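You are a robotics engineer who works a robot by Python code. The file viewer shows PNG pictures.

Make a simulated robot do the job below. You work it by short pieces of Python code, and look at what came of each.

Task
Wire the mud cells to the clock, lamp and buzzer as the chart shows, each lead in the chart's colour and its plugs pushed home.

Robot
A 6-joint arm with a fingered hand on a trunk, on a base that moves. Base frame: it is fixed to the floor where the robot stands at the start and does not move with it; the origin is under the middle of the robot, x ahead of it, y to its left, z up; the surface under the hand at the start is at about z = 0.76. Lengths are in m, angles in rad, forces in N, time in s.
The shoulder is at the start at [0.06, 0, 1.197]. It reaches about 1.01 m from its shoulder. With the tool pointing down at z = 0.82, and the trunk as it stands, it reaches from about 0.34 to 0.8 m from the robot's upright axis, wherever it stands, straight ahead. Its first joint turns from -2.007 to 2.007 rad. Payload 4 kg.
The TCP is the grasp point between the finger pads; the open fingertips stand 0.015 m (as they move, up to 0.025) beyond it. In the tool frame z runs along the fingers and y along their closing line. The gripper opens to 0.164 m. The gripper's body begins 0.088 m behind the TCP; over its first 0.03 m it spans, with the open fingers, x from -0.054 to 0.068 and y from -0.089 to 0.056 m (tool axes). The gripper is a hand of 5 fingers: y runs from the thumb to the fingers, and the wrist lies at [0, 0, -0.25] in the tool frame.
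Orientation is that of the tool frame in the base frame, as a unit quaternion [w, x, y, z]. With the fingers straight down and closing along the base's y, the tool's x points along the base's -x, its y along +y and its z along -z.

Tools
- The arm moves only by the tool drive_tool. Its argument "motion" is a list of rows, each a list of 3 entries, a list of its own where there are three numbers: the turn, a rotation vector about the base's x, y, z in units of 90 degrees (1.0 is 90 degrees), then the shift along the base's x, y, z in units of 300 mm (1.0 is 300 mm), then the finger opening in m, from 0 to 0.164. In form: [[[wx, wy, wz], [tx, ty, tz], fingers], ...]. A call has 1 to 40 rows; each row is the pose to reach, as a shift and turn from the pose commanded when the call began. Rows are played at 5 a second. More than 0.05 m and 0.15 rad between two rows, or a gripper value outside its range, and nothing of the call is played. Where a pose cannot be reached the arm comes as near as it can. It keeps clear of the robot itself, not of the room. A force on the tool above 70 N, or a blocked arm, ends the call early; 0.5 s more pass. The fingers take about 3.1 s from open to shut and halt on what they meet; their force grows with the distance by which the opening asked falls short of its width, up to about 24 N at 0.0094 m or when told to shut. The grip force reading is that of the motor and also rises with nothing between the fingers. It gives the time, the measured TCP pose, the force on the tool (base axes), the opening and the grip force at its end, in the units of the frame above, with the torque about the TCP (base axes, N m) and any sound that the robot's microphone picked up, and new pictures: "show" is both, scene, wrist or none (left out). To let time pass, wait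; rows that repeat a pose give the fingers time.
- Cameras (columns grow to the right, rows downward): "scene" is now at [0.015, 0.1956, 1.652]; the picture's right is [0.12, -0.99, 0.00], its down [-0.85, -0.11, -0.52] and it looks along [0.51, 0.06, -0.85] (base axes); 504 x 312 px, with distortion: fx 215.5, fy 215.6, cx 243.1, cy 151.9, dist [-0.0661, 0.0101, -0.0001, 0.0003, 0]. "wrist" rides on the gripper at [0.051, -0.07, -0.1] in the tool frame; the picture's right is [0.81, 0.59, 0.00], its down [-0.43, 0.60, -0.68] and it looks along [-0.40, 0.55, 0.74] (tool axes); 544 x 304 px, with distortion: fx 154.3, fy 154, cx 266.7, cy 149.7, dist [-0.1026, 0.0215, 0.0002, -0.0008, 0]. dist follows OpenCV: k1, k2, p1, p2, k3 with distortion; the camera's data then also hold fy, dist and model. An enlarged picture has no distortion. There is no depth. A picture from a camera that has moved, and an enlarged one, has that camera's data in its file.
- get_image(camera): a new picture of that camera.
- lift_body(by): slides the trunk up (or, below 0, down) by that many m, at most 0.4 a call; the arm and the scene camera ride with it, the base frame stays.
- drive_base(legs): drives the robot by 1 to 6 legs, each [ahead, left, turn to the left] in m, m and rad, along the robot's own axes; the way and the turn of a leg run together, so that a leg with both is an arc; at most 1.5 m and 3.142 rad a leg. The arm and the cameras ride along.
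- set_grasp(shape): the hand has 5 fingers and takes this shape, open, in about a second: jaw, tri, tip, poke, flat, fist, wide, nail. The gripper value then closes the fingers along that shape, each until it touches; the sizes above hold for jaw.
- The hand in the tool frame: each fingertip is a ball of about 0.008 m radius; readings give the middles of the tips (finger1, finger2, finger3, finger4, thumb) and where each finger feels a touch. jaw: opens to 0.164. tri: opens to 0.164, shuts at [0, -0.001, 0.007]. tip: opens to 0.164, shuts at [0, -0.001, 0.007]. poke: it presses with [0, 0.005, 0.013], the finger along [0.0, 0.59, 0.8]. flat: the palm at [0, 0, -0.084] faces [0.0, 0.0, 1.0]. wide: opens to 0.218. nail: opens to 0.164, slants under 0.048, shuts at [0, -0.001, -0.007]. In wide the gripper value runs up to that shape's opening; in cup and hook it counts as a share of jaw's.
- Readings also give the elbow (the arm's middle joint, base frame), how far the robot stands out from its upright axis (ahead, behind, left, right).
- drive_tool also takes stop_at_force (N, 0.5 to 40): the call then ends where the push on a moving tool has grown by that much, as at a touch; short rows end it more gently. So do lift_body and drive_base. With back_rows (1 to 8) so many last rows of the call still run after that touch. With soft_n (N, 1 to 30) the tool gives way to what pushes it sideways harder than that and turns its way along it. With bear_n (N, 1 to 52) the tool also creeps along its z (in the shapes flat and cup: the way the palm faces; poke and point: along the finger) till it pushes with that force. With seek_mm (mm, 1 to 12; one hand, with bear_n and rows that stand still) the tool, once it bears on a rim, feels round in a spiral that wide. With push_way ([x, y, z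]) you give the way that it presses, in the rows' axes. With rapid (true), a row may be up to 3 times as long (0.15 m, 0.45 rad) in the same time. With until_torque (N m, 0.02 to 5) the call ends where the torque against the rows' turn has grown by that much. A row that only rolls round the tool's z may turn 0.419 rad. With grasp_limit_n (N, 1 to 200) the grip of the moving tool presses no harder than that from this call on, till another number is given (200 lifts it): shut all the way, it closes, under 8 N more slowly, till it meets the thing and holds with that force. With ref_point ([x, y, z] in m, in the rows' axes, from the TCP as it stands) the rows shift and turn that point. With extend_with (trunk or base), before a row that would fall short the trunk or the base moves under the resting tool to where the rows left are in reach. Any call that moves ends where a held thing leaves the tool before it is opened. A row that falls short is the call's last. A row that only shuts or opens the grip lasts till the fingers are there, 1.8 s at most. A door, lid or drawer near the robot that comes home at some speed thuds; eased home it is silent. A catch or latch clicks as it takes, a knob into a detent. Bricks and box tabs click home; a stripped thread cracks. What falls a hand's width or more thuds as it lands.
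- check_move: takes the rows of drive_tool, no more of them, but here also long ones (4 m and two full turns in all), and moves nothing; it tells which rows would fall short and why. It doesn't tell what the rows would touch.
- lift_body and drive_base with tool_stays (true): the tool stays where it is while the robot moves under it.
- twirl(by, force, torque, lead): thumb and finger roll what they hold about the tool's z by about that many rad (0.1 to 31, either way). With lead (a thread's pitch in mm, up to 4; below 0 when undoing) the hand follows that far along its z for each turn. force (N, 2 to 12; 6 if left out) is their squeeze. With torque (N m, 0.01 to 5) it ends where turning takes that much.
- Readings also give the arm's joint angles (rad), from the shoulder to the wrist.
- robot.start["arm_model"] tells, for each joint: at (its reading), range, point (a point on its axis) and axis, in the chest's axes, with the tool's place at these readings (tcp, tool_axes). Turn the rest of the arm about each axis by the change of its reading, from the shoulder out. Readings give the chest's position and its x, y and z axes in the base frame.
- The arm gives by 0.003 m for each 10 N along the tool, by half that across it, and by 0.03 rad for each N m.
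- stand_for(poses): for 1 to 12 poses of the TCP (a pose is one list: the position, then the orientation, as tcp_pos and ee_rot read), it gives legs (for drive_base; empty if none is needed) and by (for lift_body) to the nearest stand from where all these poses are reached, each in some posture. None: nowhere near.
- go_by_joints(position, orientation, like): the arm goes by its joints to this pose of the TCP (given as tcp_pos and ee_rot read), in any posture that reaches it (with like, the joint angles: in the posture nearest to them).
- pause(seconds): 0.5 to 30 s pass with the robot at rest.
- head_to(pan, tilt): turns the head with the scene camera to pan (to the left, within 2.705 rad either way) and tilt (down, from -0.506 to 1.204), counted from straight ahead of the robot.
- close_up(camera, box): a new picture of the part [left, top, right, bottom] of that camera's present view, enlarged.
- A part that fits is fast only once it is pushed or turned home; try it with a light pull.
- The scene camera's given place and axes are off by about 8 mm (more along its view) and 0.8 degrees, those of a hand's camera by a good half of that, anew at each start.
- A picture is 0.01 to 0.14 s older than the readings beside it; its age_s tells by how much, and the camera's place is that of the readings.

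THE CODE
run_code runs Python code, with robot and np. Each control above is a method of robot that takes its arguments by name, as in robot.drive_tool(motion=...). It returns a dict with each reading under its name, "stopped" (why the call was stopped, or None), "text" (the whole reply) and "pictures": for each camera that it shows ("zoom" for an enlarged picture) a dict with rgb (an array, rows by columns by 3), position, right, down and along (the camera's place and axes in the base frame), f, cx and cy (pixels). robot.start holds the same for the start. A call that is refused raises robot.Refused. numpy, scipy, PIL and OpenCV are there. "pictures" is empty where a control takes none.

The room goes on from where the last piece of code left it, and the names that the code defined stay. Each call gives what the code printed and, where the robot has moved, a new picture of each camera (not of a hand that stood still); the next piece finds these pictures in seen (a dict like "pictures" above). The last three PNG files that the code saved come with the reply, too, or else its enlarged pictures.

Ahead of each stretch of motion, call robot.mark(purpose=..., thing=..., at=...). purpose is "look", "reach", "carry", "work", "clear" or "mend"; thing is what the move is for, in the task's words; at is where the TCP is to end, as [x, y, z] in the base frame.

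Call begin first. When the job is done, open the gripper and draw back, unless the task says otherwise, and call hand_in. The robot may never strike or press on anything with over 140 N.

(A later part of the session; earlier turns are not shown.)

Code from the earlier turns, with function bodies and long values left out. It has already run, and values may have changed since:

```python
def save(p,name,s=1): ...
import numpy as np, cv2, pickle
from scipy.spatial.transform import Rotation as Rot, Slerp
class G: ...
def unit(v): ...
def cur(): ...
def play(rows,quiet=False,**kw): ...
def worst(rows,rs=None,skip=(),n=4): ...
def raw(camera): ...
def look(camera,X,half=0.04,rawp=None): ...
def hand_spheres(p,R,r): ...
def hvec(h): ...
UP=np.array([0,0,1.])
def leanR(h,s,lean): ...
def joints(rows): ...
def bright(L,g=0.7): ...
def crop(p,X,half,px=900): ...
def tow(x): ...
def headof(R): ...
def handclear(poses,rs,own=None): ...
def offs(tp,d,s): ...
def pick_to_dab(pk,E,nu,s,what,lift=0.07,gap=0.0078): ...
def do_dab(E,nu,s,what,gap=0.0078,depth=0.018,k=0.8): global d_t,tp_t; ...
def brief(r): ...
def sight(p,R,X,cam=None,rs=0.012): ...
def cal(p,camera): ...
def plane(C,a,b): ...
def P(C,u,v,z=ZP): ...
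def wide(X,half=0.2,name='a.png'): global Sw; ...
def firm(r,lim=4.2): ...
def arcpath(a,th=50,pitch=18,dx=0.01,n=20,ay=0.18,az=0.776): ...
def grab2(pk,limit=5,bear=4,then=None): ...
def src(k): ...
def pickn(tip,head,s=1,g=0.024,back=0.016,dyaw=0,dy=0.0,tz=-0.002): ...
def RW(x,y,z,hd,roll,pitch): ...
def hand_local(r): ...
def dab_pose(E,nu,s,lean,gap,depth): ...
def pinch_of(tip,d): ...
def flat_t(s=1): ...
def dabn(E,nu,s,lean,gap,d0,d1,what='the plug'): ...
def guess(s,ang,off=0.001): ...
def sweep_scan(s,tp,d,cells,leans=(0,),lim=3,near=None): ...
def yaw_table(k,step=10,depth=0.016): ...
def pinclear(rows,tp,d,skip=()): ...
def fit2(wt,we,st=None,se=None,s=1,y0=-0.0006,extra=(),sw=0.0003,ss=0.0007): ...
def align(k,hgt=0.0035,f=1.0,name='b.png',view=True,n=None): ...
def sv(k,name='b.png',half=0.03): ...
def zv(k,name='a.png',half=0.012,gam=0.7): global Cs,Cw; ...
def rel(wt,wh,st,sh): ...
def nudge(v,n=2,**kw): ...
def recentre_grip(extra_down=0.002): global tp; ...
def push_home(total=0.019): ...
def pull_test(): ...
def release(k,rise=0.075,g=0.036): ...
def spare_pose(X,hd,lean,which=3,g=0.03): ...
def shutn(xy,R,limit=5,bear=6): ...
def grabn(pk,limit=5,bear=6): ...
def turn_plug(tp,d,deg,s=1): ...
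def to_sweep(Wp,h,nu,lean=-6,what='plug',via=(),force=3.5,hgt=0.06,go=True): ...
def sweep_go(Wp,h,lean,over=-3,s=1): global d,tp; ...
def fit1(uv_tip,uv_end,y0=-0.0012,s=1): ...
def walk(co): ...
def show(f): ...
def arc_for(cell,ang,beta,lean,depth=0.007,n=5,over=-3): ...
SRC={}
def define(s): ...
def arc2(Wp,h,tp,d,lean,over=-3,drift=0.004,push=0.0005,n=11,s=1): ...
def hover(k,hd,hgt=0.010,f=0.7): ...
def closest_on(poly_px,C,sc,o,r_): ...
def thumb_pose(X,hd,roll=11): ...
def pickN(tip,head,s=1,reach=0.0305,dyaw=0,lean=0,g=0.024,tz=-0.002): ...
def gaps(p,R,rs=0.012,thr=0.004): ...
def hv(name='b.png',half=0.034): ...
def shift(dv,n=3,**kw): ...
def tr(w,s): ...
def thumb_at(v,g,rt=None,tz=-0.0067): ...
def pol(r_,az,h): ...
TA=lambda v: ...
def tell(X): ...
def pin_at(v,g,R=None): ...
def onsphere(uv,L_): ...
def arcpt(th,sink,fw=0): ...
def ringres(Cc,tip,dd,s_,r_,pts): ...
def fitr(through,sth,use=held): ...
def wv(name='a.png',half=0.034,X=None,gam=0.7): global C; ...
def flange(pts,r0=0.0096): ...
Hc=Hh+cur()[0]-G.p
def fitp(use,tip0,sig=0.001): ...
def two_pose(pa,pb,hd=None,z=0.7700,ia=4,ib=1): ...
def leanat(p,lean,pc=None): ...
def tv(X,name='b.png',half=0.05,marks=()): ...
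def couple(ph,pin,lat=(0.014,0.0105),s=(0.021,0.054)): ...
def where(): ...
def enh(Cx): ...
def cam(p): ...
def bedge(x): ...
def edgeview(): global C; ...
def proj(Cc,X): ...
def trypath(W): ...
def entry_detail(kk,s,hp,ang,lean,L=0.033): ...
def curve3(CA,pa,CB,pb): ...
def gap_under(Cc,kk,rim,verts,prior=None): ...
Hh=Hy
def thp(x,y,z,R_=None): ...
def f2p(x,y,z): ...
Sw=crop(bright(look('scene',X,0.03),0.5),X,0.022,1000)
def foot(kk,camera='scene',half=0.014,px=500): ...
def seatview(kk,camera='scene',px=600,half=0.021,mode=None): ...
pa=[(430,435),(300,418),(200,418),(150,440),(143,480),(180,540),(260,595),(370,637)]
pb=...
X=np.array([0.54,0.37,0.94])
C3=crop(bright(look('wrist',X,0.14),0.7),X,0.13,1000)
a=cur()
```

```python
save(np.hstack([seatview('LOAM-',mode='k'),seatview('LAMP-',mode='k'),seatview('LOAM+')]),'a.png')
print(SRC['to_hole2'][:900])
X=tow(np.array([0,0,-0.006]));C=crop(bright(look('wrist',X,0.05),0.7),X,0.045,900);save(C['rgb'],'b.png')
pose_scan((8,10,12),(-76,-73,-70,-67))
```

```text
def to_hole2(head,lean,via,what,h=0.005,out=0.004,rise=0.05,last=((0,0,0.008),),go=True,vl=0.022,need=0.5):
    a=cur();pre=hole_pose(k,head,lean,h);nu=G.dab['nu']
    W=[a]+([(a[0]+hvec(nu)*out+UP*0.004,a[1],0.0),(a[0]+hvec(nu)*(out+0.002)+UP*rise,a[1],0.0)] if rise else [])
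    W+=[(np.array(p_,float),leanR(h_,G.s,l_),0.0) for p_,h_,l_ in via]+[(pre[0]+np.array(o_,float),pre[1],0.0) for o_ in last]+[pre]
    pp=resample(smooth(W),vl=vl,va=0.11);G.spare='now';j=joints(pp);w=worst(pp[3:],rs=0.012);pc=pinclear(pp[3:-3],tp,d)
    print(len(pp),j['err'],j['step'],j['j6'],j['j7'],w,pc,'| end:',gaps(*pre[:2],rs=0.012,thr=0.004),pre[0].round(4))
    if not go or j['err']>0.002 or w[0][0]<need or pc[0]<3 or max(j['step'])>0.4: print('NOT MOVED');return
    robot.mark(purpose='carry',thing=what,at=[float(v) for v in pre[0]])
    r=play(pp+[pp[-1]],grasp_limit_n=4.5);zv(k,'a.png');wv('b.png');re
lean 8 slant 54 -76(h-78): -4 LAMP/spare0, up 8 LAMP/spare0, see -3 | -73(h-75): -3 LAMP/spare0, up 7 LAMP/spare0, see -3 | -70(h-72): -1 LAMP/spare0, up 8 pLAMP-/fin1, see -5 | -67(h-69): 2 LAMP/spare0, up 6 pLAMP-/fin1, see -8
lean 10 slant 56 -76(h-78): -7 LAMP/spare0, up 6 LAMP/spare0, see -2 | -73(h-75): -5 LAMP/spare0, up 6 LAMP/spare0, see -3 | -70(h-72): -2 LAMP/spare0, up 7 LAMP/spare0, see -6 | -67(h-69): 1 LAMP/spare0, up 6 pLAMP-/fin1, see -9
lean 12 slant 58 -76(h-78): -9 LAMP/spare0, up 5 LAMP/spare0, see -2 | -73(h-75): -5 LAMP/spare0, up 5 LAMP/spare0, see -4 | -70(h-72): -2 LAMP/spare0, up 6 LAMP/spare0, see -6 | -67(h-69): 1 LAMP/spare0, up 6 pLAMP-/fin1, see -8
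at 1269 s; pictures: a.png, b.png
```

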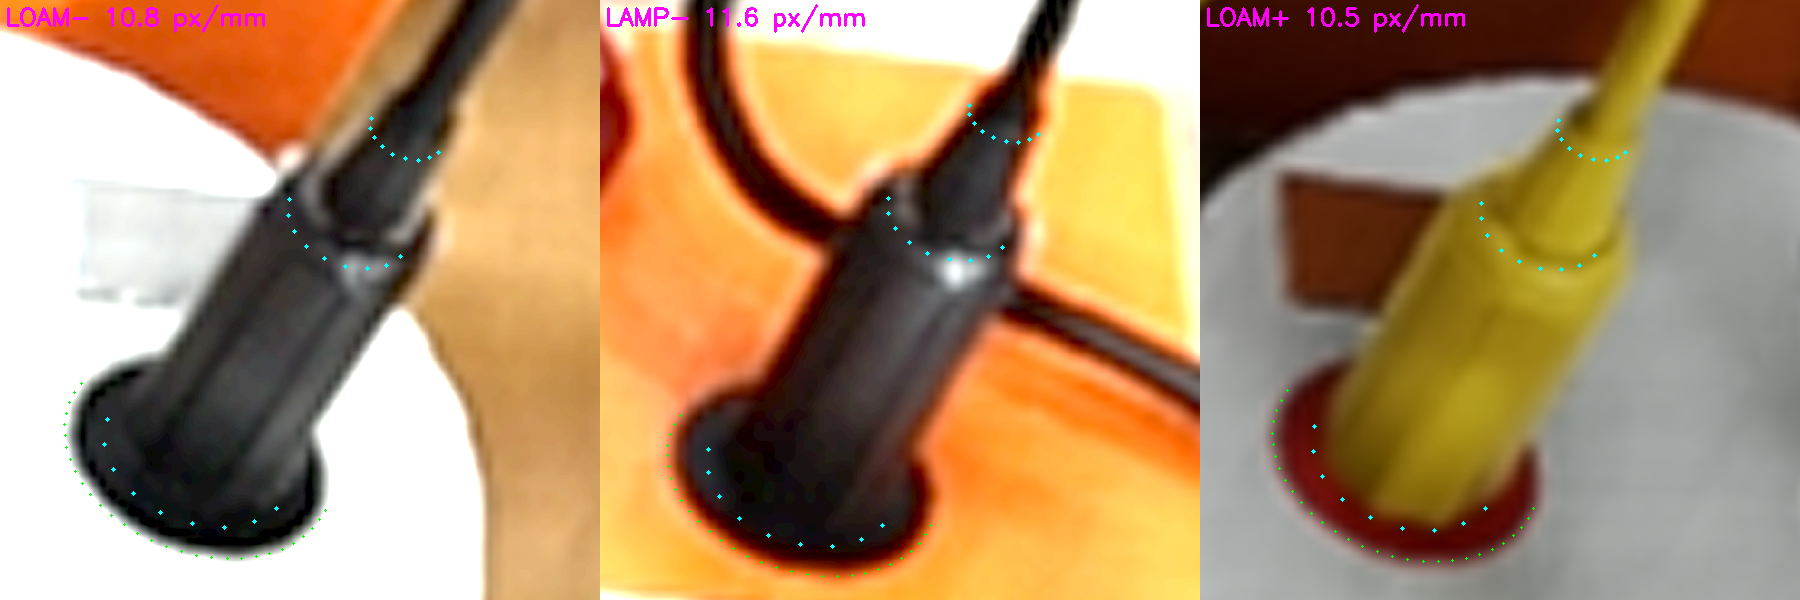

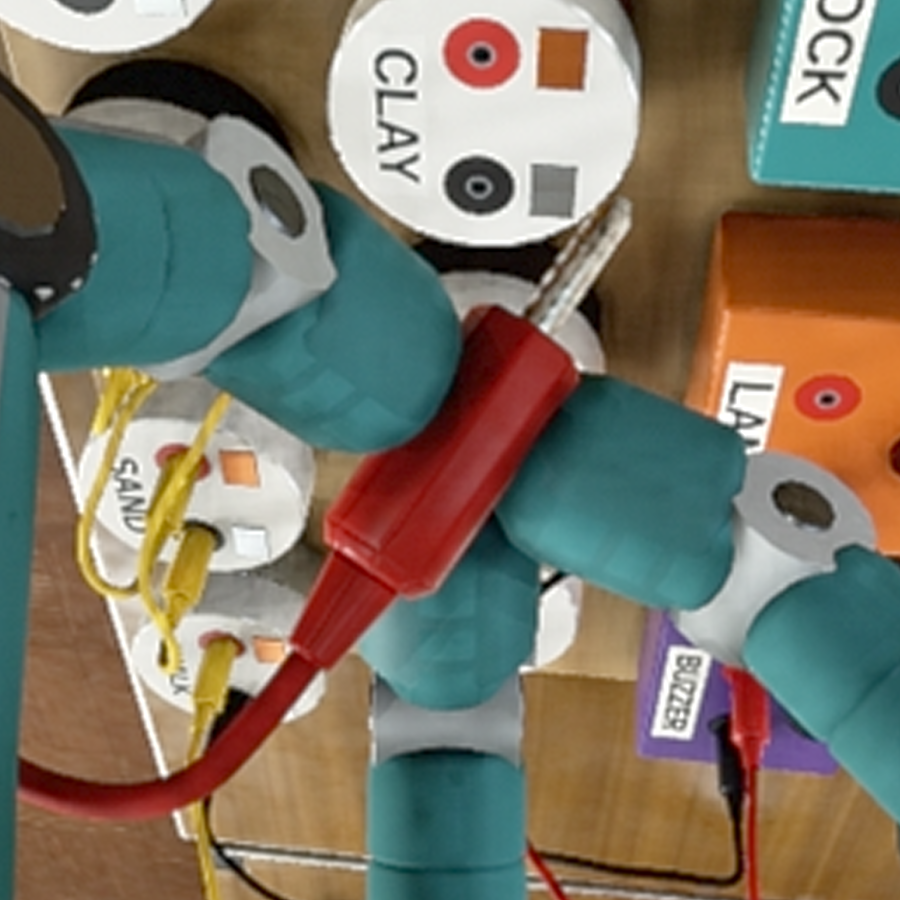

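```python
tp,d=fitw2((622,203),(313,657))
r=to_hole2(-65,10,[((0.622,0.405,1.008),5,7),((0.640,0.36,0.995),-30,7),((0.664,0.305,0.945),-60,9)],'red plug to LAMP+',h=0.005,rise=0,last=((0,0,0.05),(0,0,0.022),(0,0,0.008)))
wide([0.63,0.29,0.86],0.15,'c.png')
```

```text
tip [ 0.0237 -0.0022  0.0147] len 0.0561 down 45.9 side -1.5 pinch [ 0.0005 -0.0014 -0.0092] to tip 0.0333 offs -0.7
   scaled 0.987 [ 0.0241 -0.0032  0.0131]
22 0.0 [0.03, 0.04, 0.02, 0.01, 0.04, 0.09] (np.float64(1.11), np.float64(1.37)) (np.float64(1.2), np.float64(2.49)) [(5.3, 'LAMP', 'spare0', 18), (18.6, 'plug LAMP-', 'fin1', 18), (20.3, 'chart', 'spare0', 18), (26.8, 'LAMPtop', 'spare0', 18)] (32.5, 'plug LAMP-', 15) | end:  [0.6822 0.2673 0.8431]
1274.6  tcp [0.6829, 0.2666, 0.8439] F [0.8, -0.8, -0.1] gap 0.0101 4.2 touch [None, [0.0031, 0.0063, -0.0057], [-0.0021, 0.0088, -0.007], None, [0.0012, -0.0059, -0.0084]]  j [0.19, 0.76, 1.38, 0.17, 1.1, 2.48]
    off target mm [ 0.7 -0.7  0.8] deg [ 0.12 -0.15  0.2 ]
at 1275 s; pictures: scene, wrist, a.png, b.png, c.png
```

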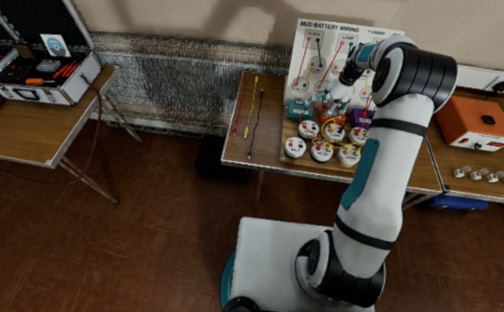

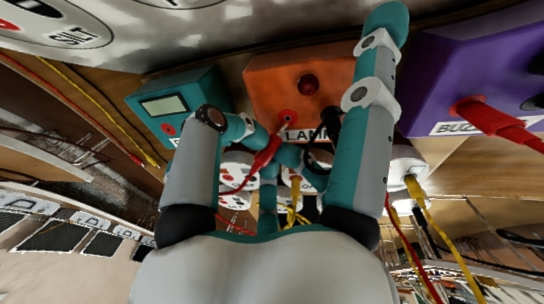

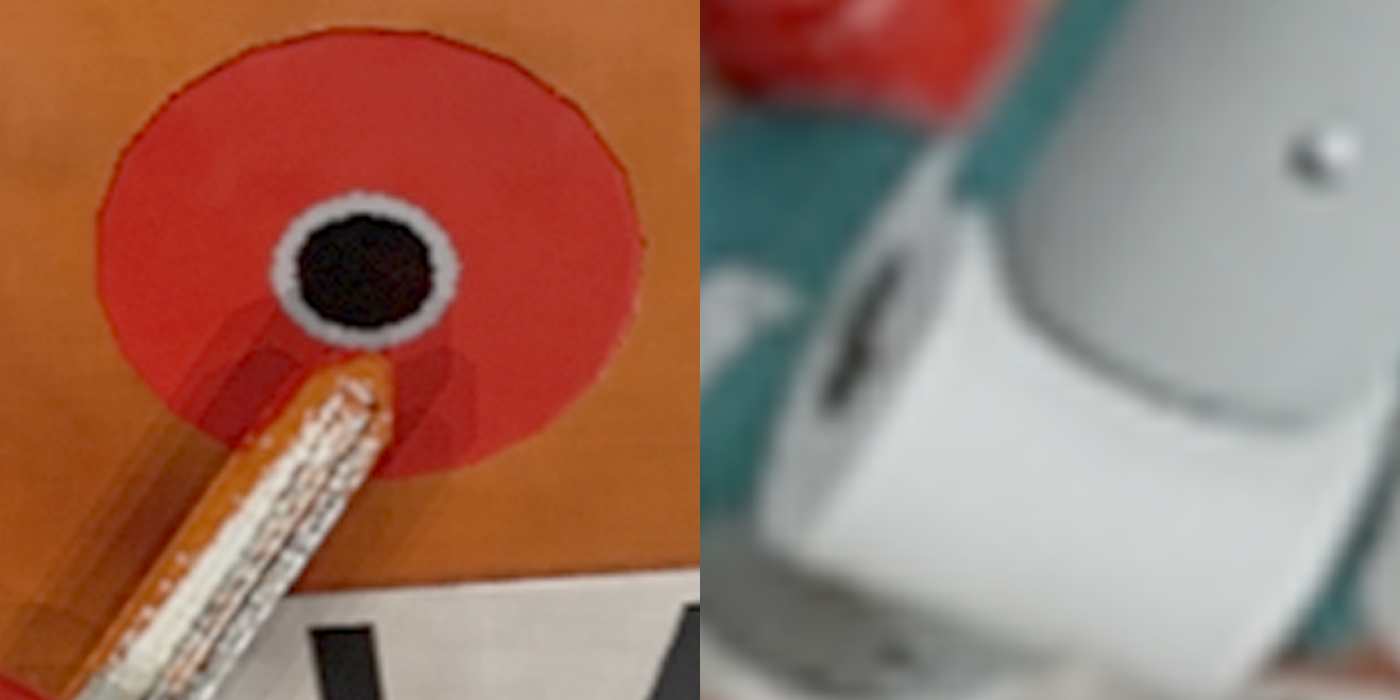

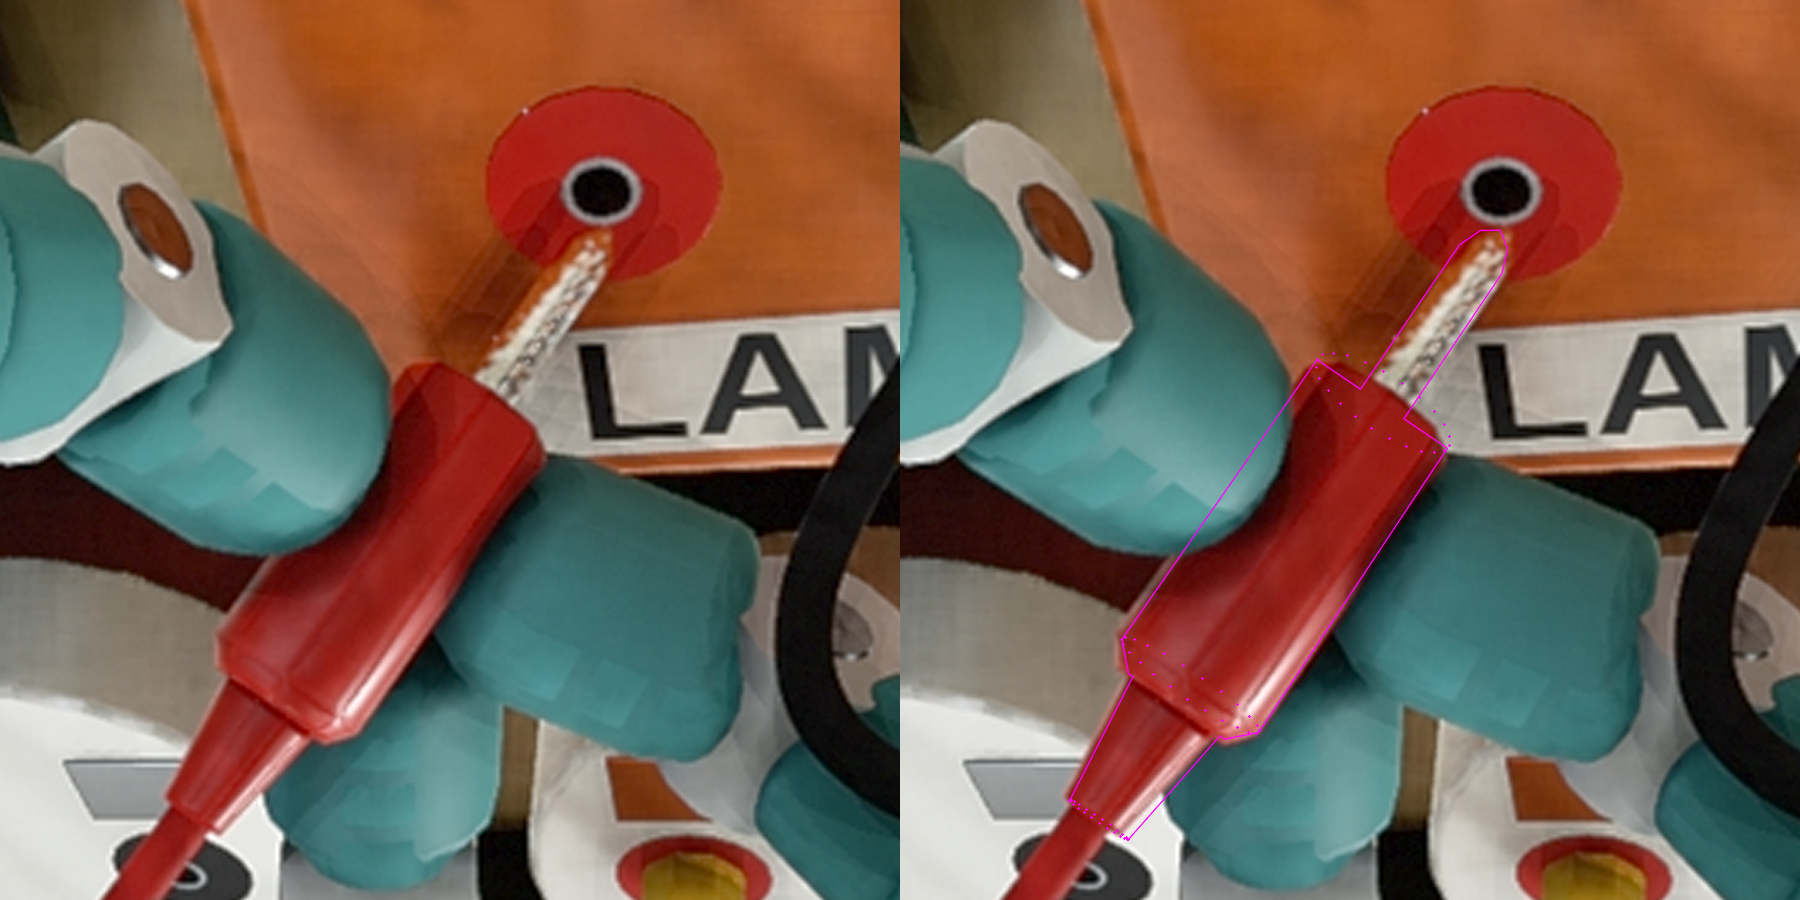

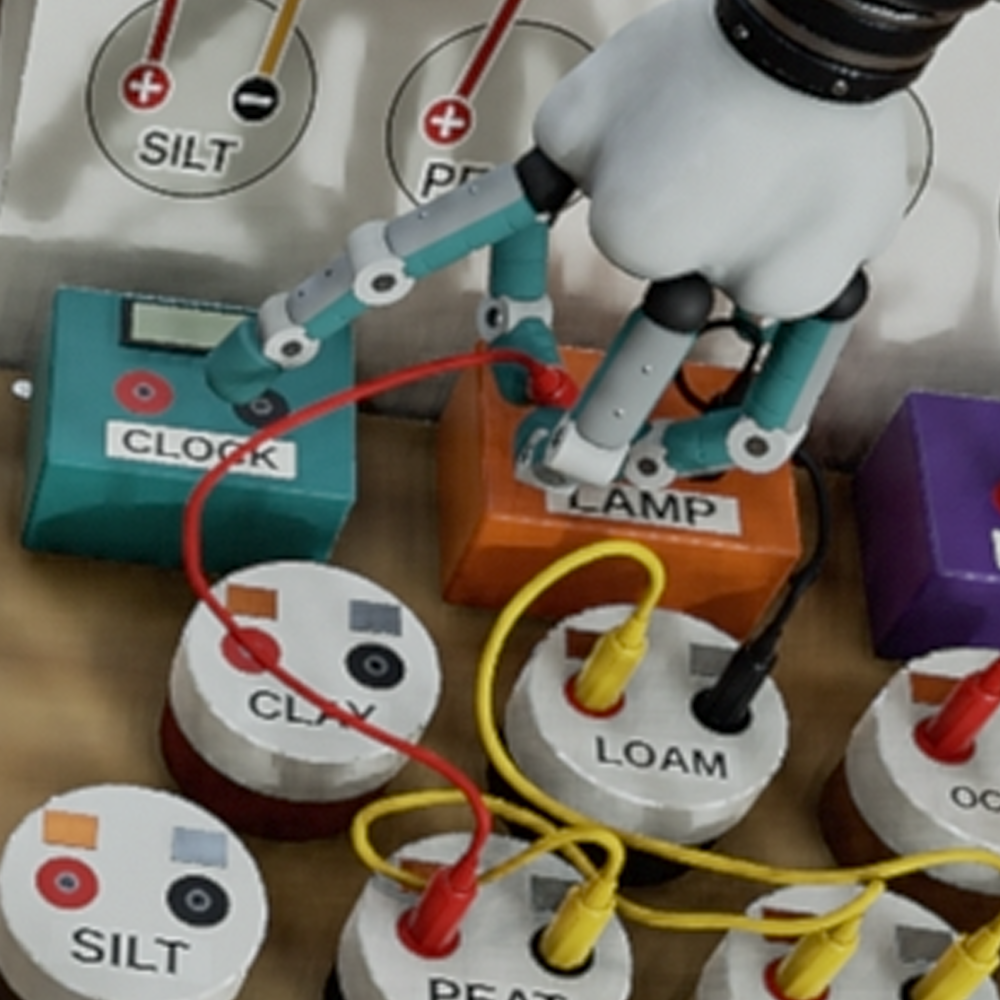

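```python
tp,d=fitw2((604,232),(194,815))
e=offset((376,358),(365,270))
print(G.tips.round(4).tolist())
w=G.R.apply(d);print(np.degrees(np.arctan2(w[1],w[0])),headof(G.R))
show(pivot_rows);show(arc_const)
```

```text
tip [ 0.0239 -0.0021  0.0143] len 0.0558 down 44.7 side -1.3 pinch [ 0.0003 -0.0013 -0.009 ] to tip 0.0332 offs -0.7
   scaled 0.991 [ 0.0242 -0.0027  0.0132]
   model on the ray [ 0.3 -0.7  5.5] off the ray 0.3 slant 54.7
   e [-0.  -0.   6.6]
[[0.1034, -0.0338, -0.0024], [0.007, 0.011, -0.0083], [-0.0074, 0.0109, -0.0085], [-0.0952, -0.031, 0.0027], [0.0003, -0.0132, -0.0083]]
-64.87682248515813 -67.39531572972646
def pivot_rows (e, th1=89, push=0.0012, step=5.0, dyaw=0, hold=4, last=-0.0033) : w=G.R.apply(d); u=unit((w*(1, 1, 0))); a=cur(); pc=pinch_of(tp,d); th0=np.degrees(np.arcsin(-w[2])); rho=(np.linalg.norm((tp-pc))-0.0013); MAKE_FUNCTION; SET_FUNCTION_ATTRIBUTE; ax=<code>; z0=(np.interp(th0,(40, 50, 60, 70),(0.0, -0.0006, -0.0015, -0.0022))-(push*np.sin(np.radians(th0)))); MAKE_FUNCTION; SET_FUNCTION_ATTRIBUTE; tipat=<code>; c0=(a[0]+a[1].apply(pc)); t1=tipat(th0); m=((-u*0.0002)+(UP*0.0014)); Ry=(Rot.from_rotvec((UP*np.radians(dyaw)))*a[1]); pe=(tp-(d*0.0013)); if_false (e[2](>)0.0035)>L790; >L792; L790: L792: xs=([]+[m,((m+t1)/2),t1,t1]); L830: for []; x=it; append (((a[0]+x)-e),a[1],0.0); >L830; L874: ent=xs; x=[((e+m)/2)]; Rv=((downR((headof(G.R)+dyaw))*G.R.inv())*a[1]); sl=Slerp([0,1],Rot.concatenate([a[1],Rv])); arc=[]; L1256: for np.linspace(th0,th1,(max(2,int(np.ceil(((th1-th0)/step))))+1))[1:]; t=it; R=sl(float(np.clip((((t-th0)-hold)/((th1-th0)-hold)),0,1))); arc.append((((((c0+tipat(t))-e)-(rho*(ax(t)-ax(th0))))-R.apply(pc)),R,0.0)); >L1256; L1510: return (ent,arc); (u); x=(last,push,th0,u,z0)

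def arc_const (th1=85, z1=-0.0042, step=4.5, g=0.0, base=None) : if_true base>L40; base; L40: a=cur(); w=G.R.apply(d); u=unit((w*(1, 1, 0))); pc=pinch_of(tp,d); th0=np.degrees(np.arcsin(-w[2])); rho=(np.linalg.norm((tp-pc))-0.0013); MAKE_FUNCTION; SET_FUNCTION_ATTRIBUTE; ax_=<code>; z0=np.interp(th0,(40, 50, 60, 70),(0.0, -0.0006, -0.0015, -0.0022)); rows=[]; L546: for np.linspace(th0,th1,(int(np.ceil(((th1-th0)/step)))+1))[1:]; t=it; f=((t-th0)/(th1-th0)); rows.append(((((a[0]+((UP*(z1-z0))*(f**0.8)))+((u*0.0004)*f))-(rho*(ax_(t)-ax_(th0)))),a[1],g)); >L546; L718: return rows
at 1275 s; pictures: b.png
```

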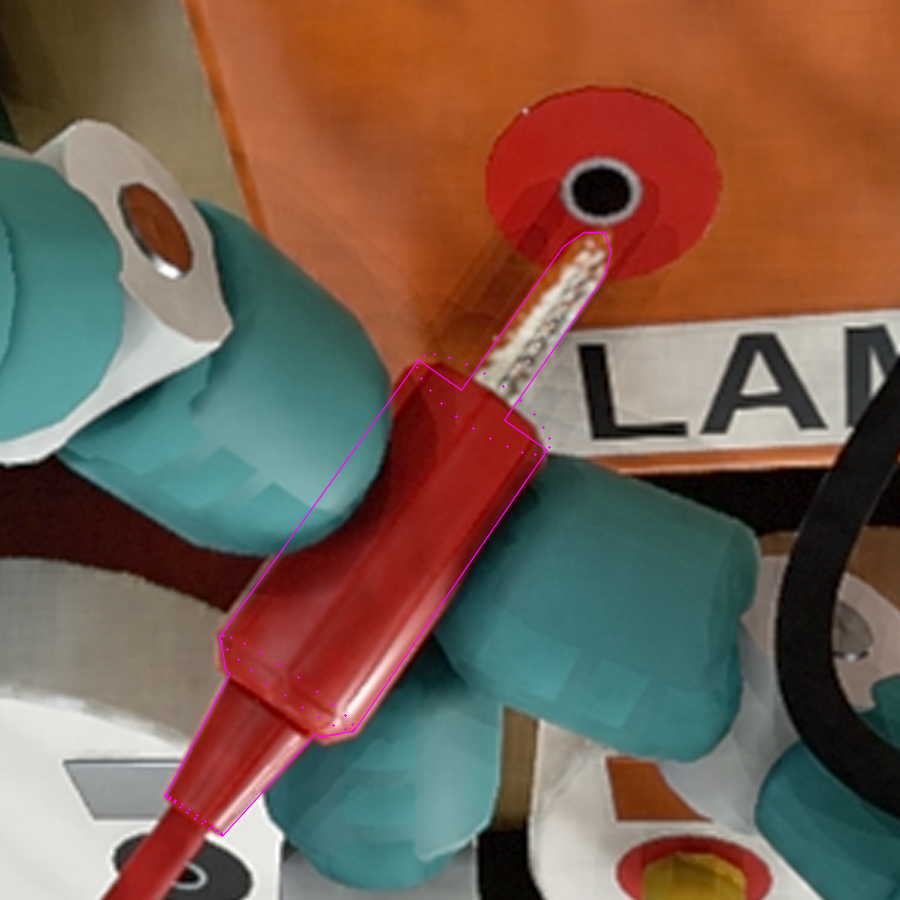

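```python
w=G.R.apply(d);u=unit(w*[1,1,0]);a=cur();pe=tp-d*0.0013;G.spare='now'
for more in (3,5,6.5):
    Rm=Rot.from_rotvec(np.cross(UP,u)*np.radians(more))*a[1];p_=a[0]+a[1].apply(pe)+u*0.0008-UP*0.0015-e-Rm.apply(pe)
    print(more,gaps(p_,Rm,rs=0.012,thr=0.012),joints([(p_,Rm,0)])['end'])
Rm=Rot.from_rotvec(np.cross(UP,u)*np.radians(6))*a[1];p_=a[0]+a[1].apply(pe)+u*0.0008-UP*0.0015-e-Rm.apply(pe)
if handclear([(p_,Rm,0)],0.012)[0]>1.5: r=enter3(e,'red plug',more=6)
```

```text
3 LAMP/spare0 2.9 [0.2, 0.8, 1.34, 0.2, 1.15, 2.45]
5 LAMP/spare0 2.7 [0.22, 0.82, 1.31, 0.23, 1.18, 2.43]
6.5 LAMP/spare0 2.7,chart/spare0 11.9 [0.22, 0.83, 1.29, 0.25, 1.21, 2.42]
    [(2.3, 'LAMP', 'spare0', 1), (12.1, 'chart', 'spare0', 4)]
1276.3  tcp [0.683, 0.2637, 0.8367] F [-0.8, 0.0, 0.4] gap 0.01 4.7 touch [None, [0.0041, 0.0065, -0.0067], [-0.0029, 0.0081, -0.0093], None, [0.0013, -0.0069, -0.0081]]  j [0.23, 0.82, 1.3, 0.25, 1.2, 2.41]
    off target mm [-0.3 -1.3 -0.4] deg [ 0.32 -0.08  0.02]
    [-0.15, 0.22, -0.12]
at 1276 s; pictures: scene, wrist, a.png
```

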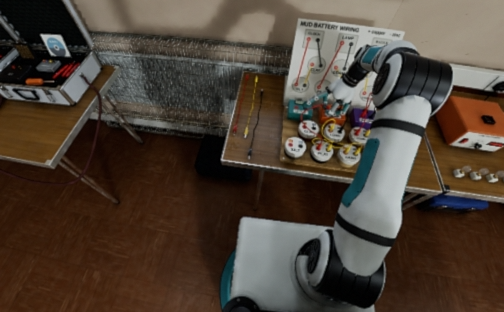

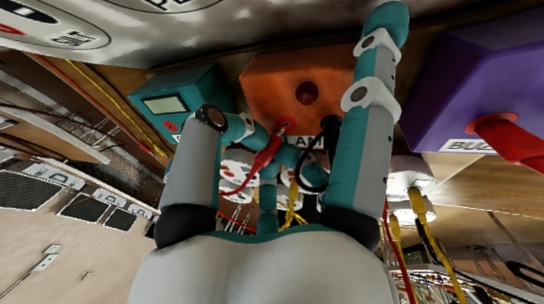

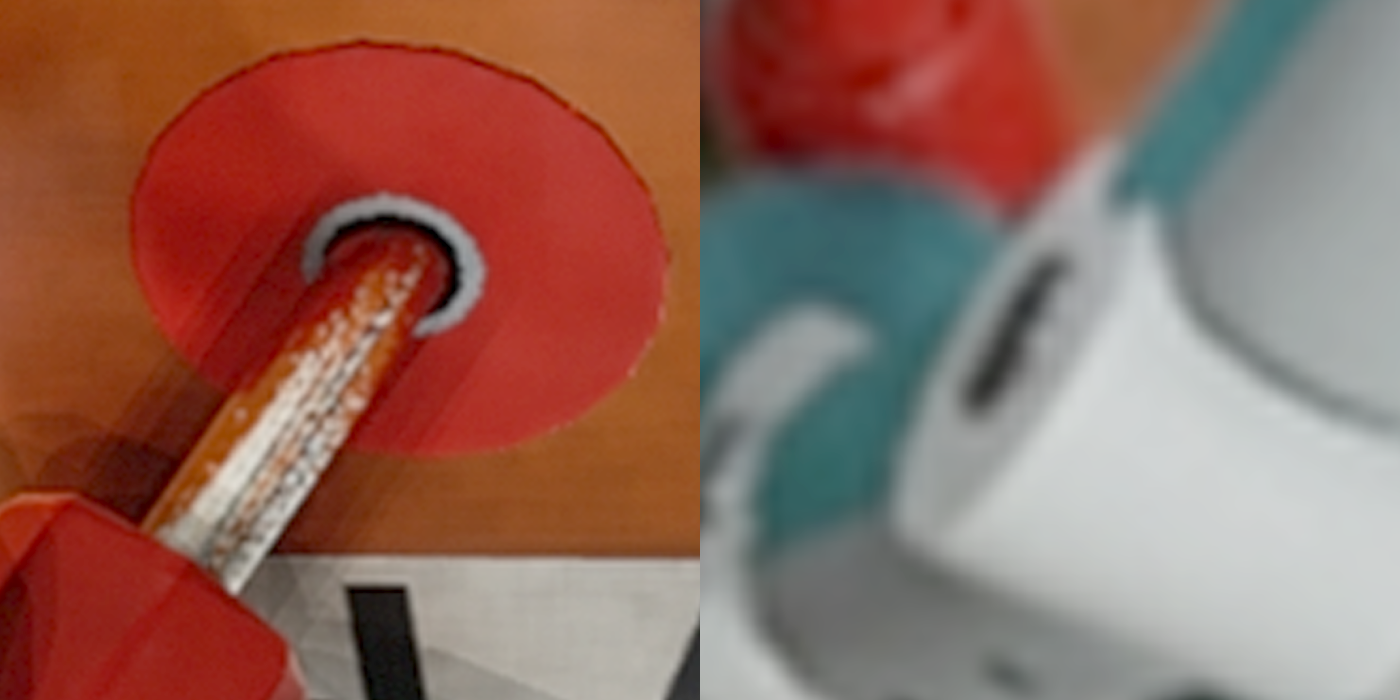

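```python
rows=arc_const(81,z1=-0.0046,g=0.0092)
for sp in ('now','out'):
    G.spare=sp
    for i in (0,len(rows)//2,-1): print(sp,i,gaps(*rows[i][:2],rs=0.012,thr=0.008))
G.spare='now'
show(hand_spheres)
```

```text
now 0 LAMP/spare0 3.6
now 2 LAMP/spare0 5.5
now -1 LAMP/spare0 7.5,plug L/fin1 7.3
out 0 chart/spare0 3.4
out 2 chart/spare0 1.9
out -1 chart/spare0 0.1,plug L/fin1 7.3
def hand_spheres (p, R, r) : U=hand_local(r); C=U0; Rr=U1; L=U2; return ((np.asarray(p)+R.apply(C)),Rr,L)
at 1276 s; pictures: none, as the robot has not moved
```

```python
define('''
def stand3(th1=81,z1=-0.0046,dg=0.0008,shift=(0,0,0),gam=0.7,dyaw=0):
    global gq
    a=cur();b=(a[0]+np.array(shift,float),a[1],0.0);pc=pinch_of(tp,d)
    gq=round(G.r['finger_gap']-dg,4);rows=arc_const(th1,z1=z1,g=gq,base=b);n=len(rows);o=[]
    for i,(p_,R_,g_) in enumerate(rows):
        Rn=Rot.from_rotvec(UP*np.radians(dyaw*(i+1)/n))*R_;o.append((p_+R_.apply(pc)-Rn.apply(pc),Rn,g_))
    rows=o;G.spare='out';print('   ',gq,worst(rows,rs=0.012)[:3]);G.spare='now'
    robot.mark(purpose='work',thing='stand the plug up in '+k.replace('-','−'),at=[float(v) for v in rows[-1][0]])
    pre=[b] if np.any(shift) else []
    r=play(pre+[(b[0]-UP*0.0004,a[1],gq)]+rows+[rows[-1]]*2,stop_at_force=5,grasp_limit_n=4.5);print('   ',r.get('mean force'),G.tips.round(4).tolist())
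    big(gam);return r
''')
r=stand3(81,z1=-0.0050,dyaw=-3)
```

```text
0.0092 [(3.7, 'chart', 'spare0', 4), (9.3, 'plug LAMP-', 'fin1', 4), (11.9, 'LAMP', 'spare0', 0)]
1279.0  tcp [0.6885, 0.2545, 0.8365] F [-0.3, -0.9, 0.4] gap 0.0088 0.1 touch [None, [0.0046, 0.0062, -0.0047], None, None, [0.0024, -0.0056, -0.007]]  j [0.24, 0.83, 1.27, 0.25, 1.2, 2.45]
    off target mm [ 0.6 -0.9 -0.7] deg [0.2  0.12 0.23]
    [-0.02, -0.2, 0.69] [[0.1034, -0.0338, -0.0024], [0.0072, 0.0106, -0.0074], [-0.0075, 0.0103, -0.0072], [-0.0952, -0.031, 0.0027], [0.0003, -0.0123, -0.0081]]
at 1279 s; pictures: scene, wrist, a.png
```

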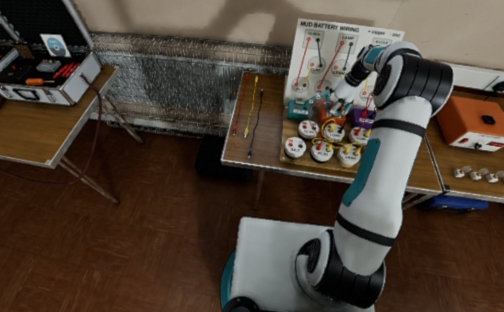

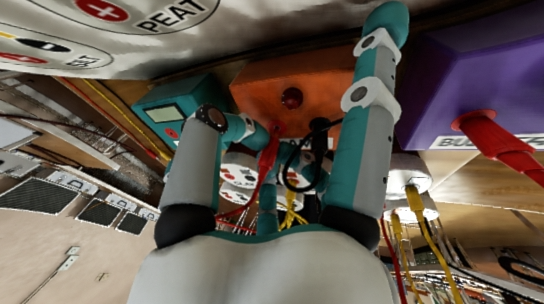

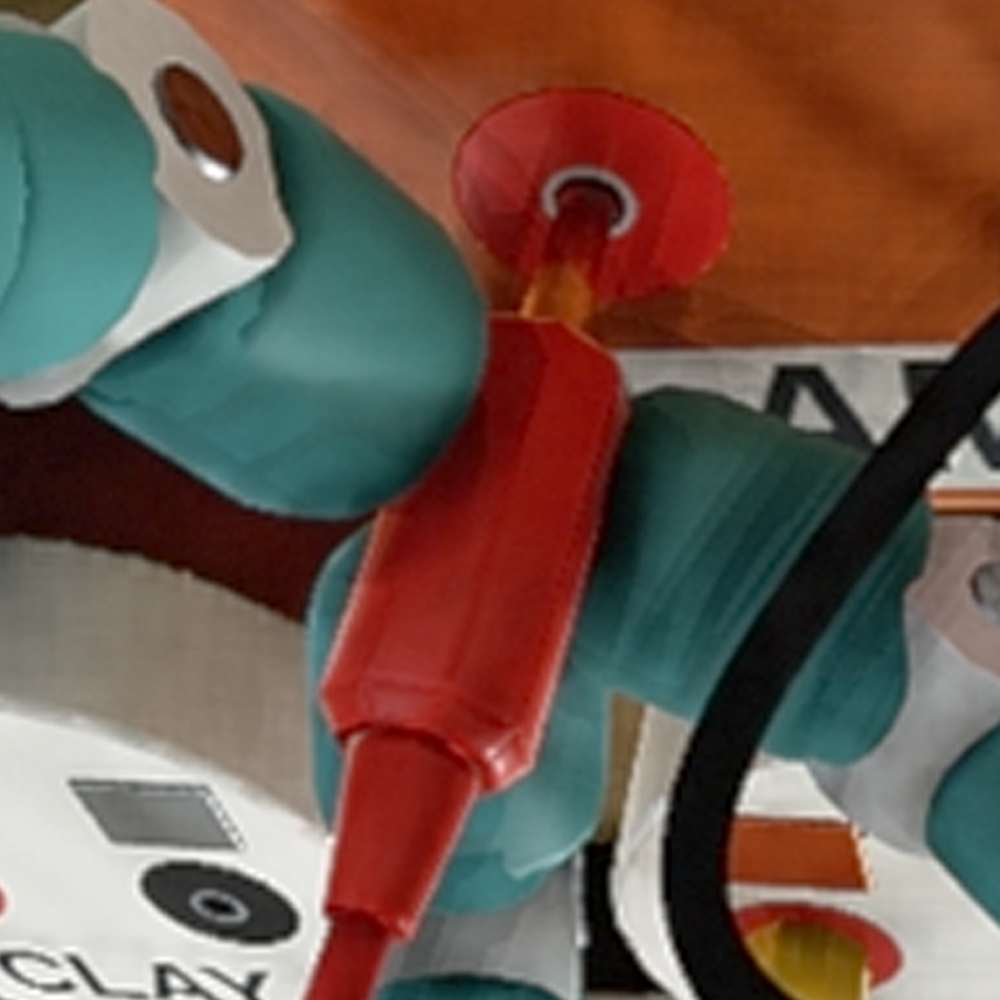

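```python
rim=[(453,170),(475,120),(520,93),(575,87),(640,103),(700,145),(732,205),(720,255),(680,285)]
pa_,ax=fitH({'bot':[(490,313),(560,320),(622,362)],'sh':[(345,683),(412,683),(490,705)],'bb':[(346,740),(385,728),(440,737),(480,768)],'be':[(331,908),(365,905),(402,927)]},rim=rim,depth=0.004)
q,s_=where();print((Hh-tow(np.array([0,-0.001,G.tz])))*1000, (tow(q)-Hh)*1000)
```

```text
hole [ 2.1 -1.3 -0. ] [-0.1  0.1  0.2  0.1 -0.1 -0.2  0.1  0.2  0. ]
depth 5.8 lean 13.7 toward 147.0 axis [-0.199  0.129  0.972] rms 0.56
axis at the tips (tool) [ 2.8 -0.7 -7.8] reach 28.7
[  5.1136  -5.619  -22.9834] [-4.4975  2.9764 22.2007]
at 1279 s; pictures: b.png
```

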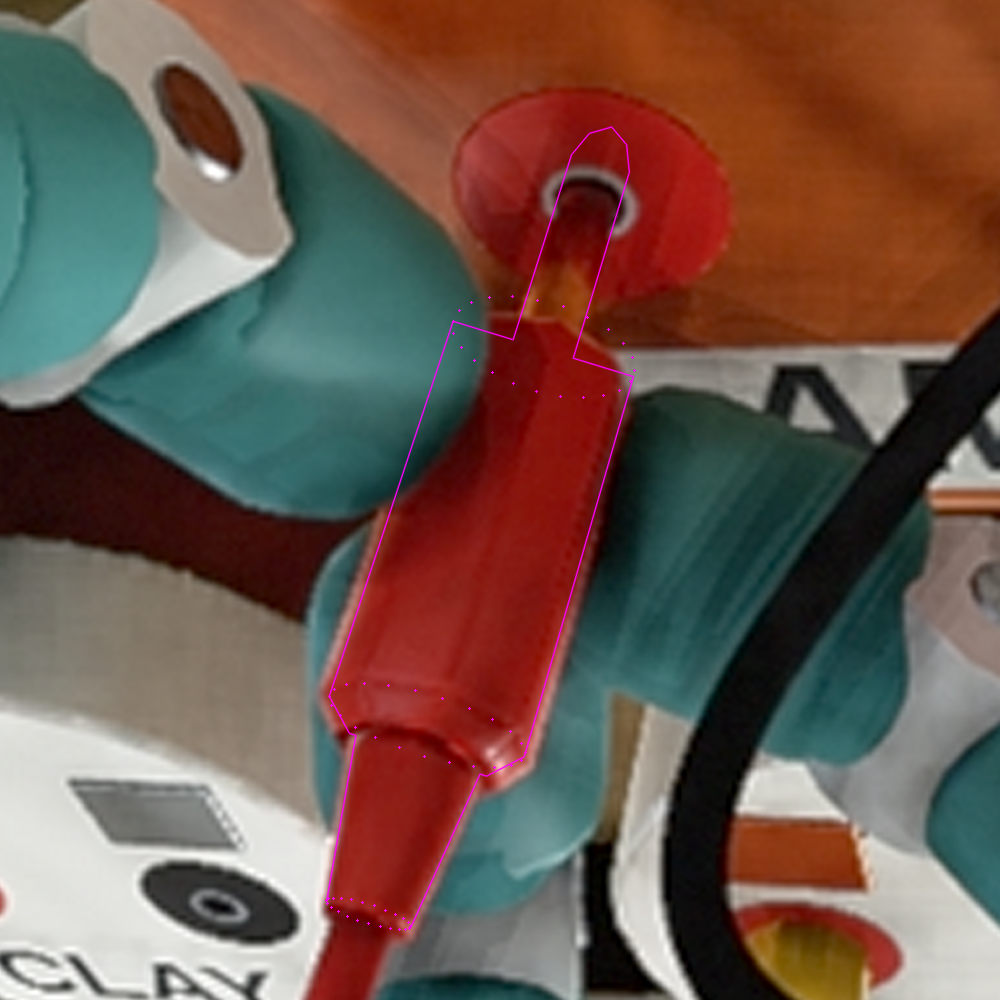

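```python
define('''
def start3(sd,down=0.0065):
    a=cur();sd=np.array(sd,float)
    robot.mark(purpose='work',thing='push the plug into '+k.replace('-','−'),at=[float(v) for v in a[0]+sd-UP*0.006])
    rows=[(a[0]+sd*0.5-UP*0.0008,a[1],gq),(a[0]+sd*0.85-UP*0.002,a[1],gq),(a[0]+sd*0.85-UP*0.002,a[1],gq),(a[0]+sd*0.85-UP*0.002,a[1],0.0)]+[(a[0]+sd-UP*z_,a[1],0.0) for z_ in (0.0035,0.0052,down,down,down)]
    G.spare='now';print('   ',worst(rows,rs=0.013)[:2])
    r=play(rows,stop_at_force=8,grasp_limit_n=9);print('   ',r.get('mean force'),G.tips[[1,2,4]].round(4).tolist());big();return r
''')
r=start3((0.0044,-0.0048,0))
```

```text
[(3.6, 'plug LAMP-', 'fin1', 4), (3.9, 'chart', 'spare0', 6)]
1281.6  tcp [0.6921, 0.2509, 0.8321] F [-1.6, 2.2, 4.1] gap 0.0065 9.5 touch [None, [0.0047, 0.0067, -0.0081], [-0.0014, 0.0029, -0.0087], None, [0.0011, -0.0061, -0.0091]]  j [0.24, 0.86, 1.25, 0.25, 1.21, 2.45]
    off target mm [-0.2  0.3  1.4] deg [0.05 0.09 0.23]
    [-1.62, 0.51, 3.64] [[0.0068, 0.0116, -0.008], [-0.0062, 0.0081, -0.0073], [0.0004, -0.0098, -0.0098]]
at 1282 s; pictures: scene, wrist, a.png
```

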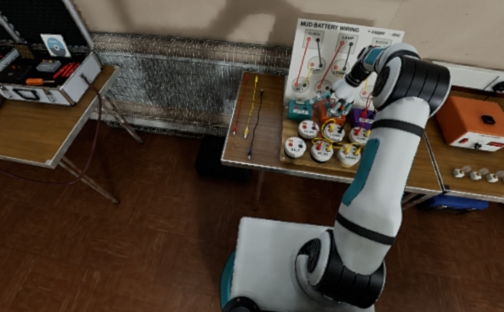

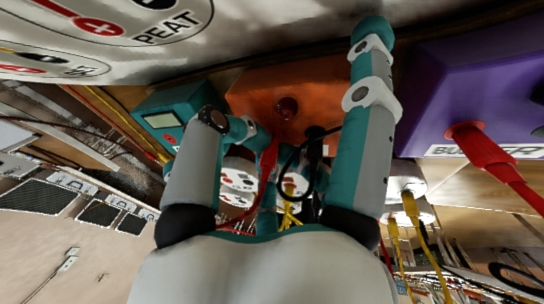

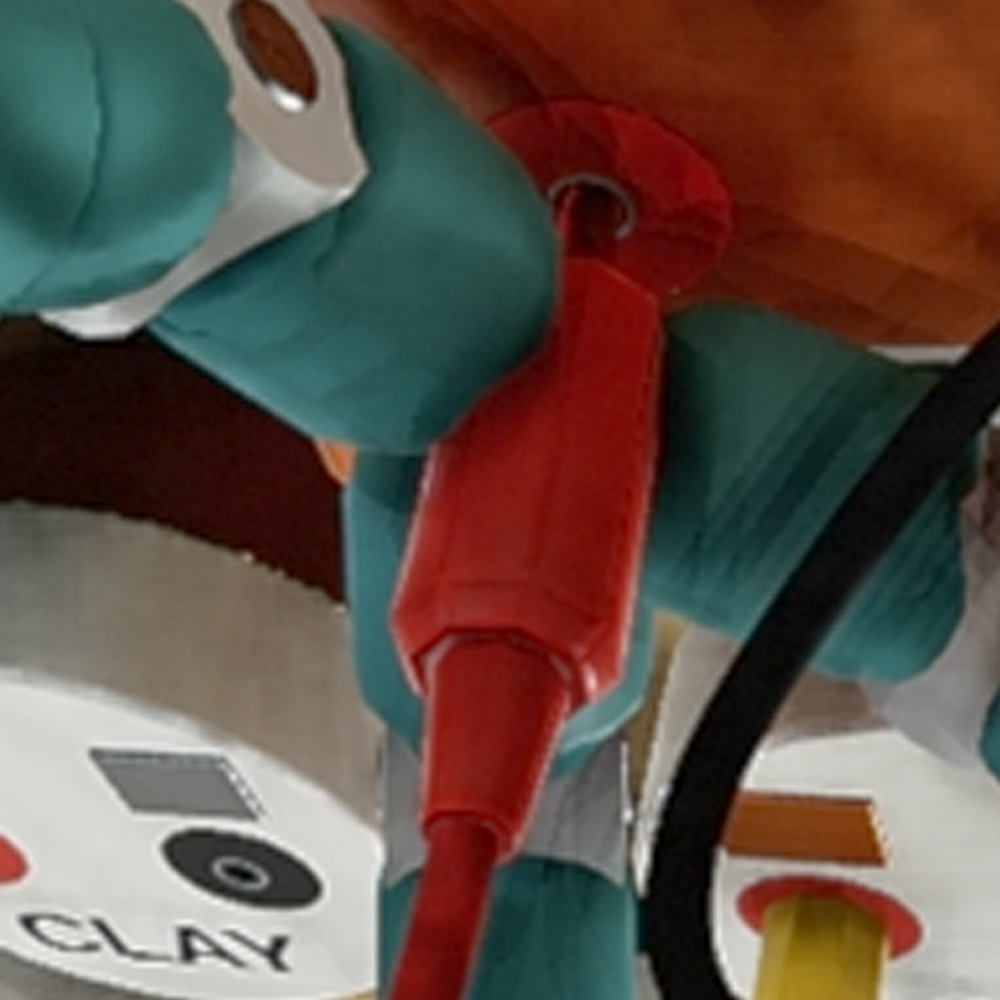

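```python
rim=[(488,124),(520,106),(575,98),(640,112),(700,155),(732,215),(720,260),(690,287)]
pa_,ax=fitH({'bot':[(598,257),(657,295)],'sh':[(410,592),(440,583),(530,583),(610,630)],'bb':[(425,665),(455,635),(510,637),(555,660),(573,695)],'be':[(425,828),(455,816),(495,828),(514,852)]},rim=rim,depth=0.008)
q,s_=where()
define('''
def upright2(hd,zz,lean=0,g=0.024,n=4,go=True):
    a=cur();pc=np.array([0,-0.001,-0.0076]);R=leanR(hd,1,lean)
    c0=a[0]+a[1].apply(pc);c1=Hc+ax*(zz/1000);sl=Slerp([0,1],Rot.concatenate([a[1],R]));rows=[(a[0],a[1],g)]
    for u in np.linspace(0,1,n+1)[1:]:
        c=c0+(c1-c0)*min(1,u*1.4);rows.append((c-sl(u).apply(pc),sl(u),g))
    G.spare='out';w=worst(rows[1:],rs=g/2+0.0076);w0=worst(rows[:1],rs=g/2+0.0076);G.spare='now';print('   from',((c0-Hc)*1000).round(1),w[:3],w0[:2])
    if not go: return rows
    robot.mark(purpose='reach',thing='upper body of the plug in '+k.replace('-','−'),at=[float(v) for v in rows[-1][0]])
    r=play(rows+[rows[-1]],stop_at_force=8)
    big();return r
''')
rows=upright2(-71,28,lean=6,g=0.024,n=5,go=False)
```

```text
hole [ 0.8 -0.9 -0. ] [-0.1  0.1  0.2  0.1 -0.2 -0.1  0.   0.2]
depth 7.8 lean 4.1 toward -76.0 axis [ 0.018 -0.069  0.997] rms 0.53
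axis at the tips (tool) [ 3.1 -0.7 -7.8] reach 25.5
   from [-0.3  1.7 18.4] [(-0.7, 'chart', 'spare0', 0), (2.3, 'plug LAMP-', 'tip1', 3), (10.0, 'LAMP', 'tip1', 0)] [(-3.5, 'chart', 'spare0', 0), (4.7, 'plug LAMP-', 'tip1', 0)]
at 1282 s; pictures: b.png
```

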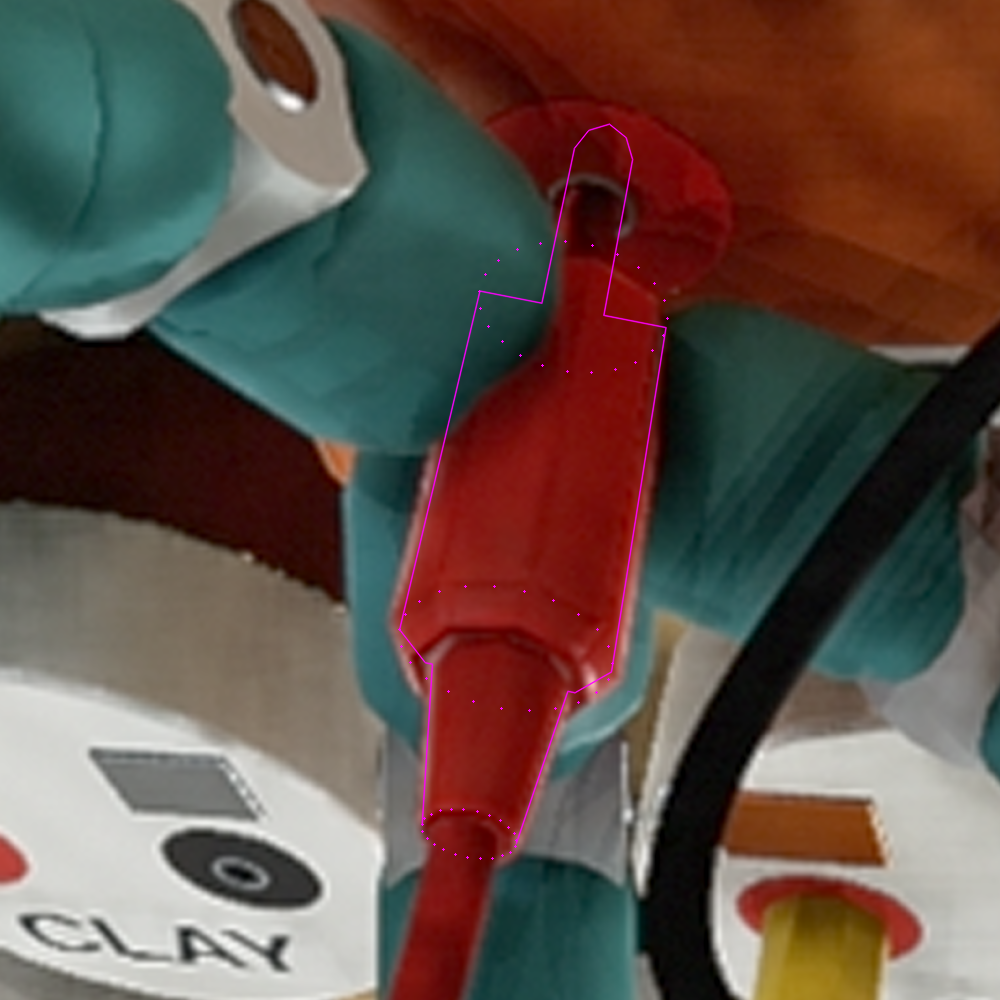

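```python
a=cur();pc=np.array([0,-0.001,-0.0076]);R=leanR(-70.5,1,6)
c0=a[0]+a[1].apply(pc);c1=Hc+ax*0.029;sl=Slerp([0,1],Rot.concatenate([a[1],R]));rows=[]
for u,f,g in ((0.2,0,0.0),(0.4,0,0.015),(0.55,0.05,0.021),(0.75,0.4,0.021),(0.9,0.8,0.021),(1,1,0.021),(1,1,0.021)):
    c=c0+(c1-c0)*f;rows.append((c-sl(u).apply(pc),sl(u),g))
G.spare='out';print(worst(rows[1:],rs=0.0105+0.0076)[:3]);G.spare='now'
robot.mark(purpose='reach',thing='upper body of the plug in LAMP+',at=[float(v) for v in rows[-1][0]])
r=play(rows,stop_at_force=8);big()
```

```text
[(-0.3, 'chart', 'spare0', 0), (1.9, 'plug LAMP-', 'tip1', 4), (8.0, 'LAMP', 'tip1', 0)]
1283.5  tcp [0.6956, 0.2453, 0.8402] F [-0.3, 0.4, -0.3] gap 0.0215 0.1 touch None  j [0.2, 0.77, 1.35, 0.1, 1.07, 2.55]
    off target mm [ 2.  -0.4 -0.8] deg [ 0.06  0.14 -0.09]
at 1284 s; pictures: scene, wrist, a.png
```

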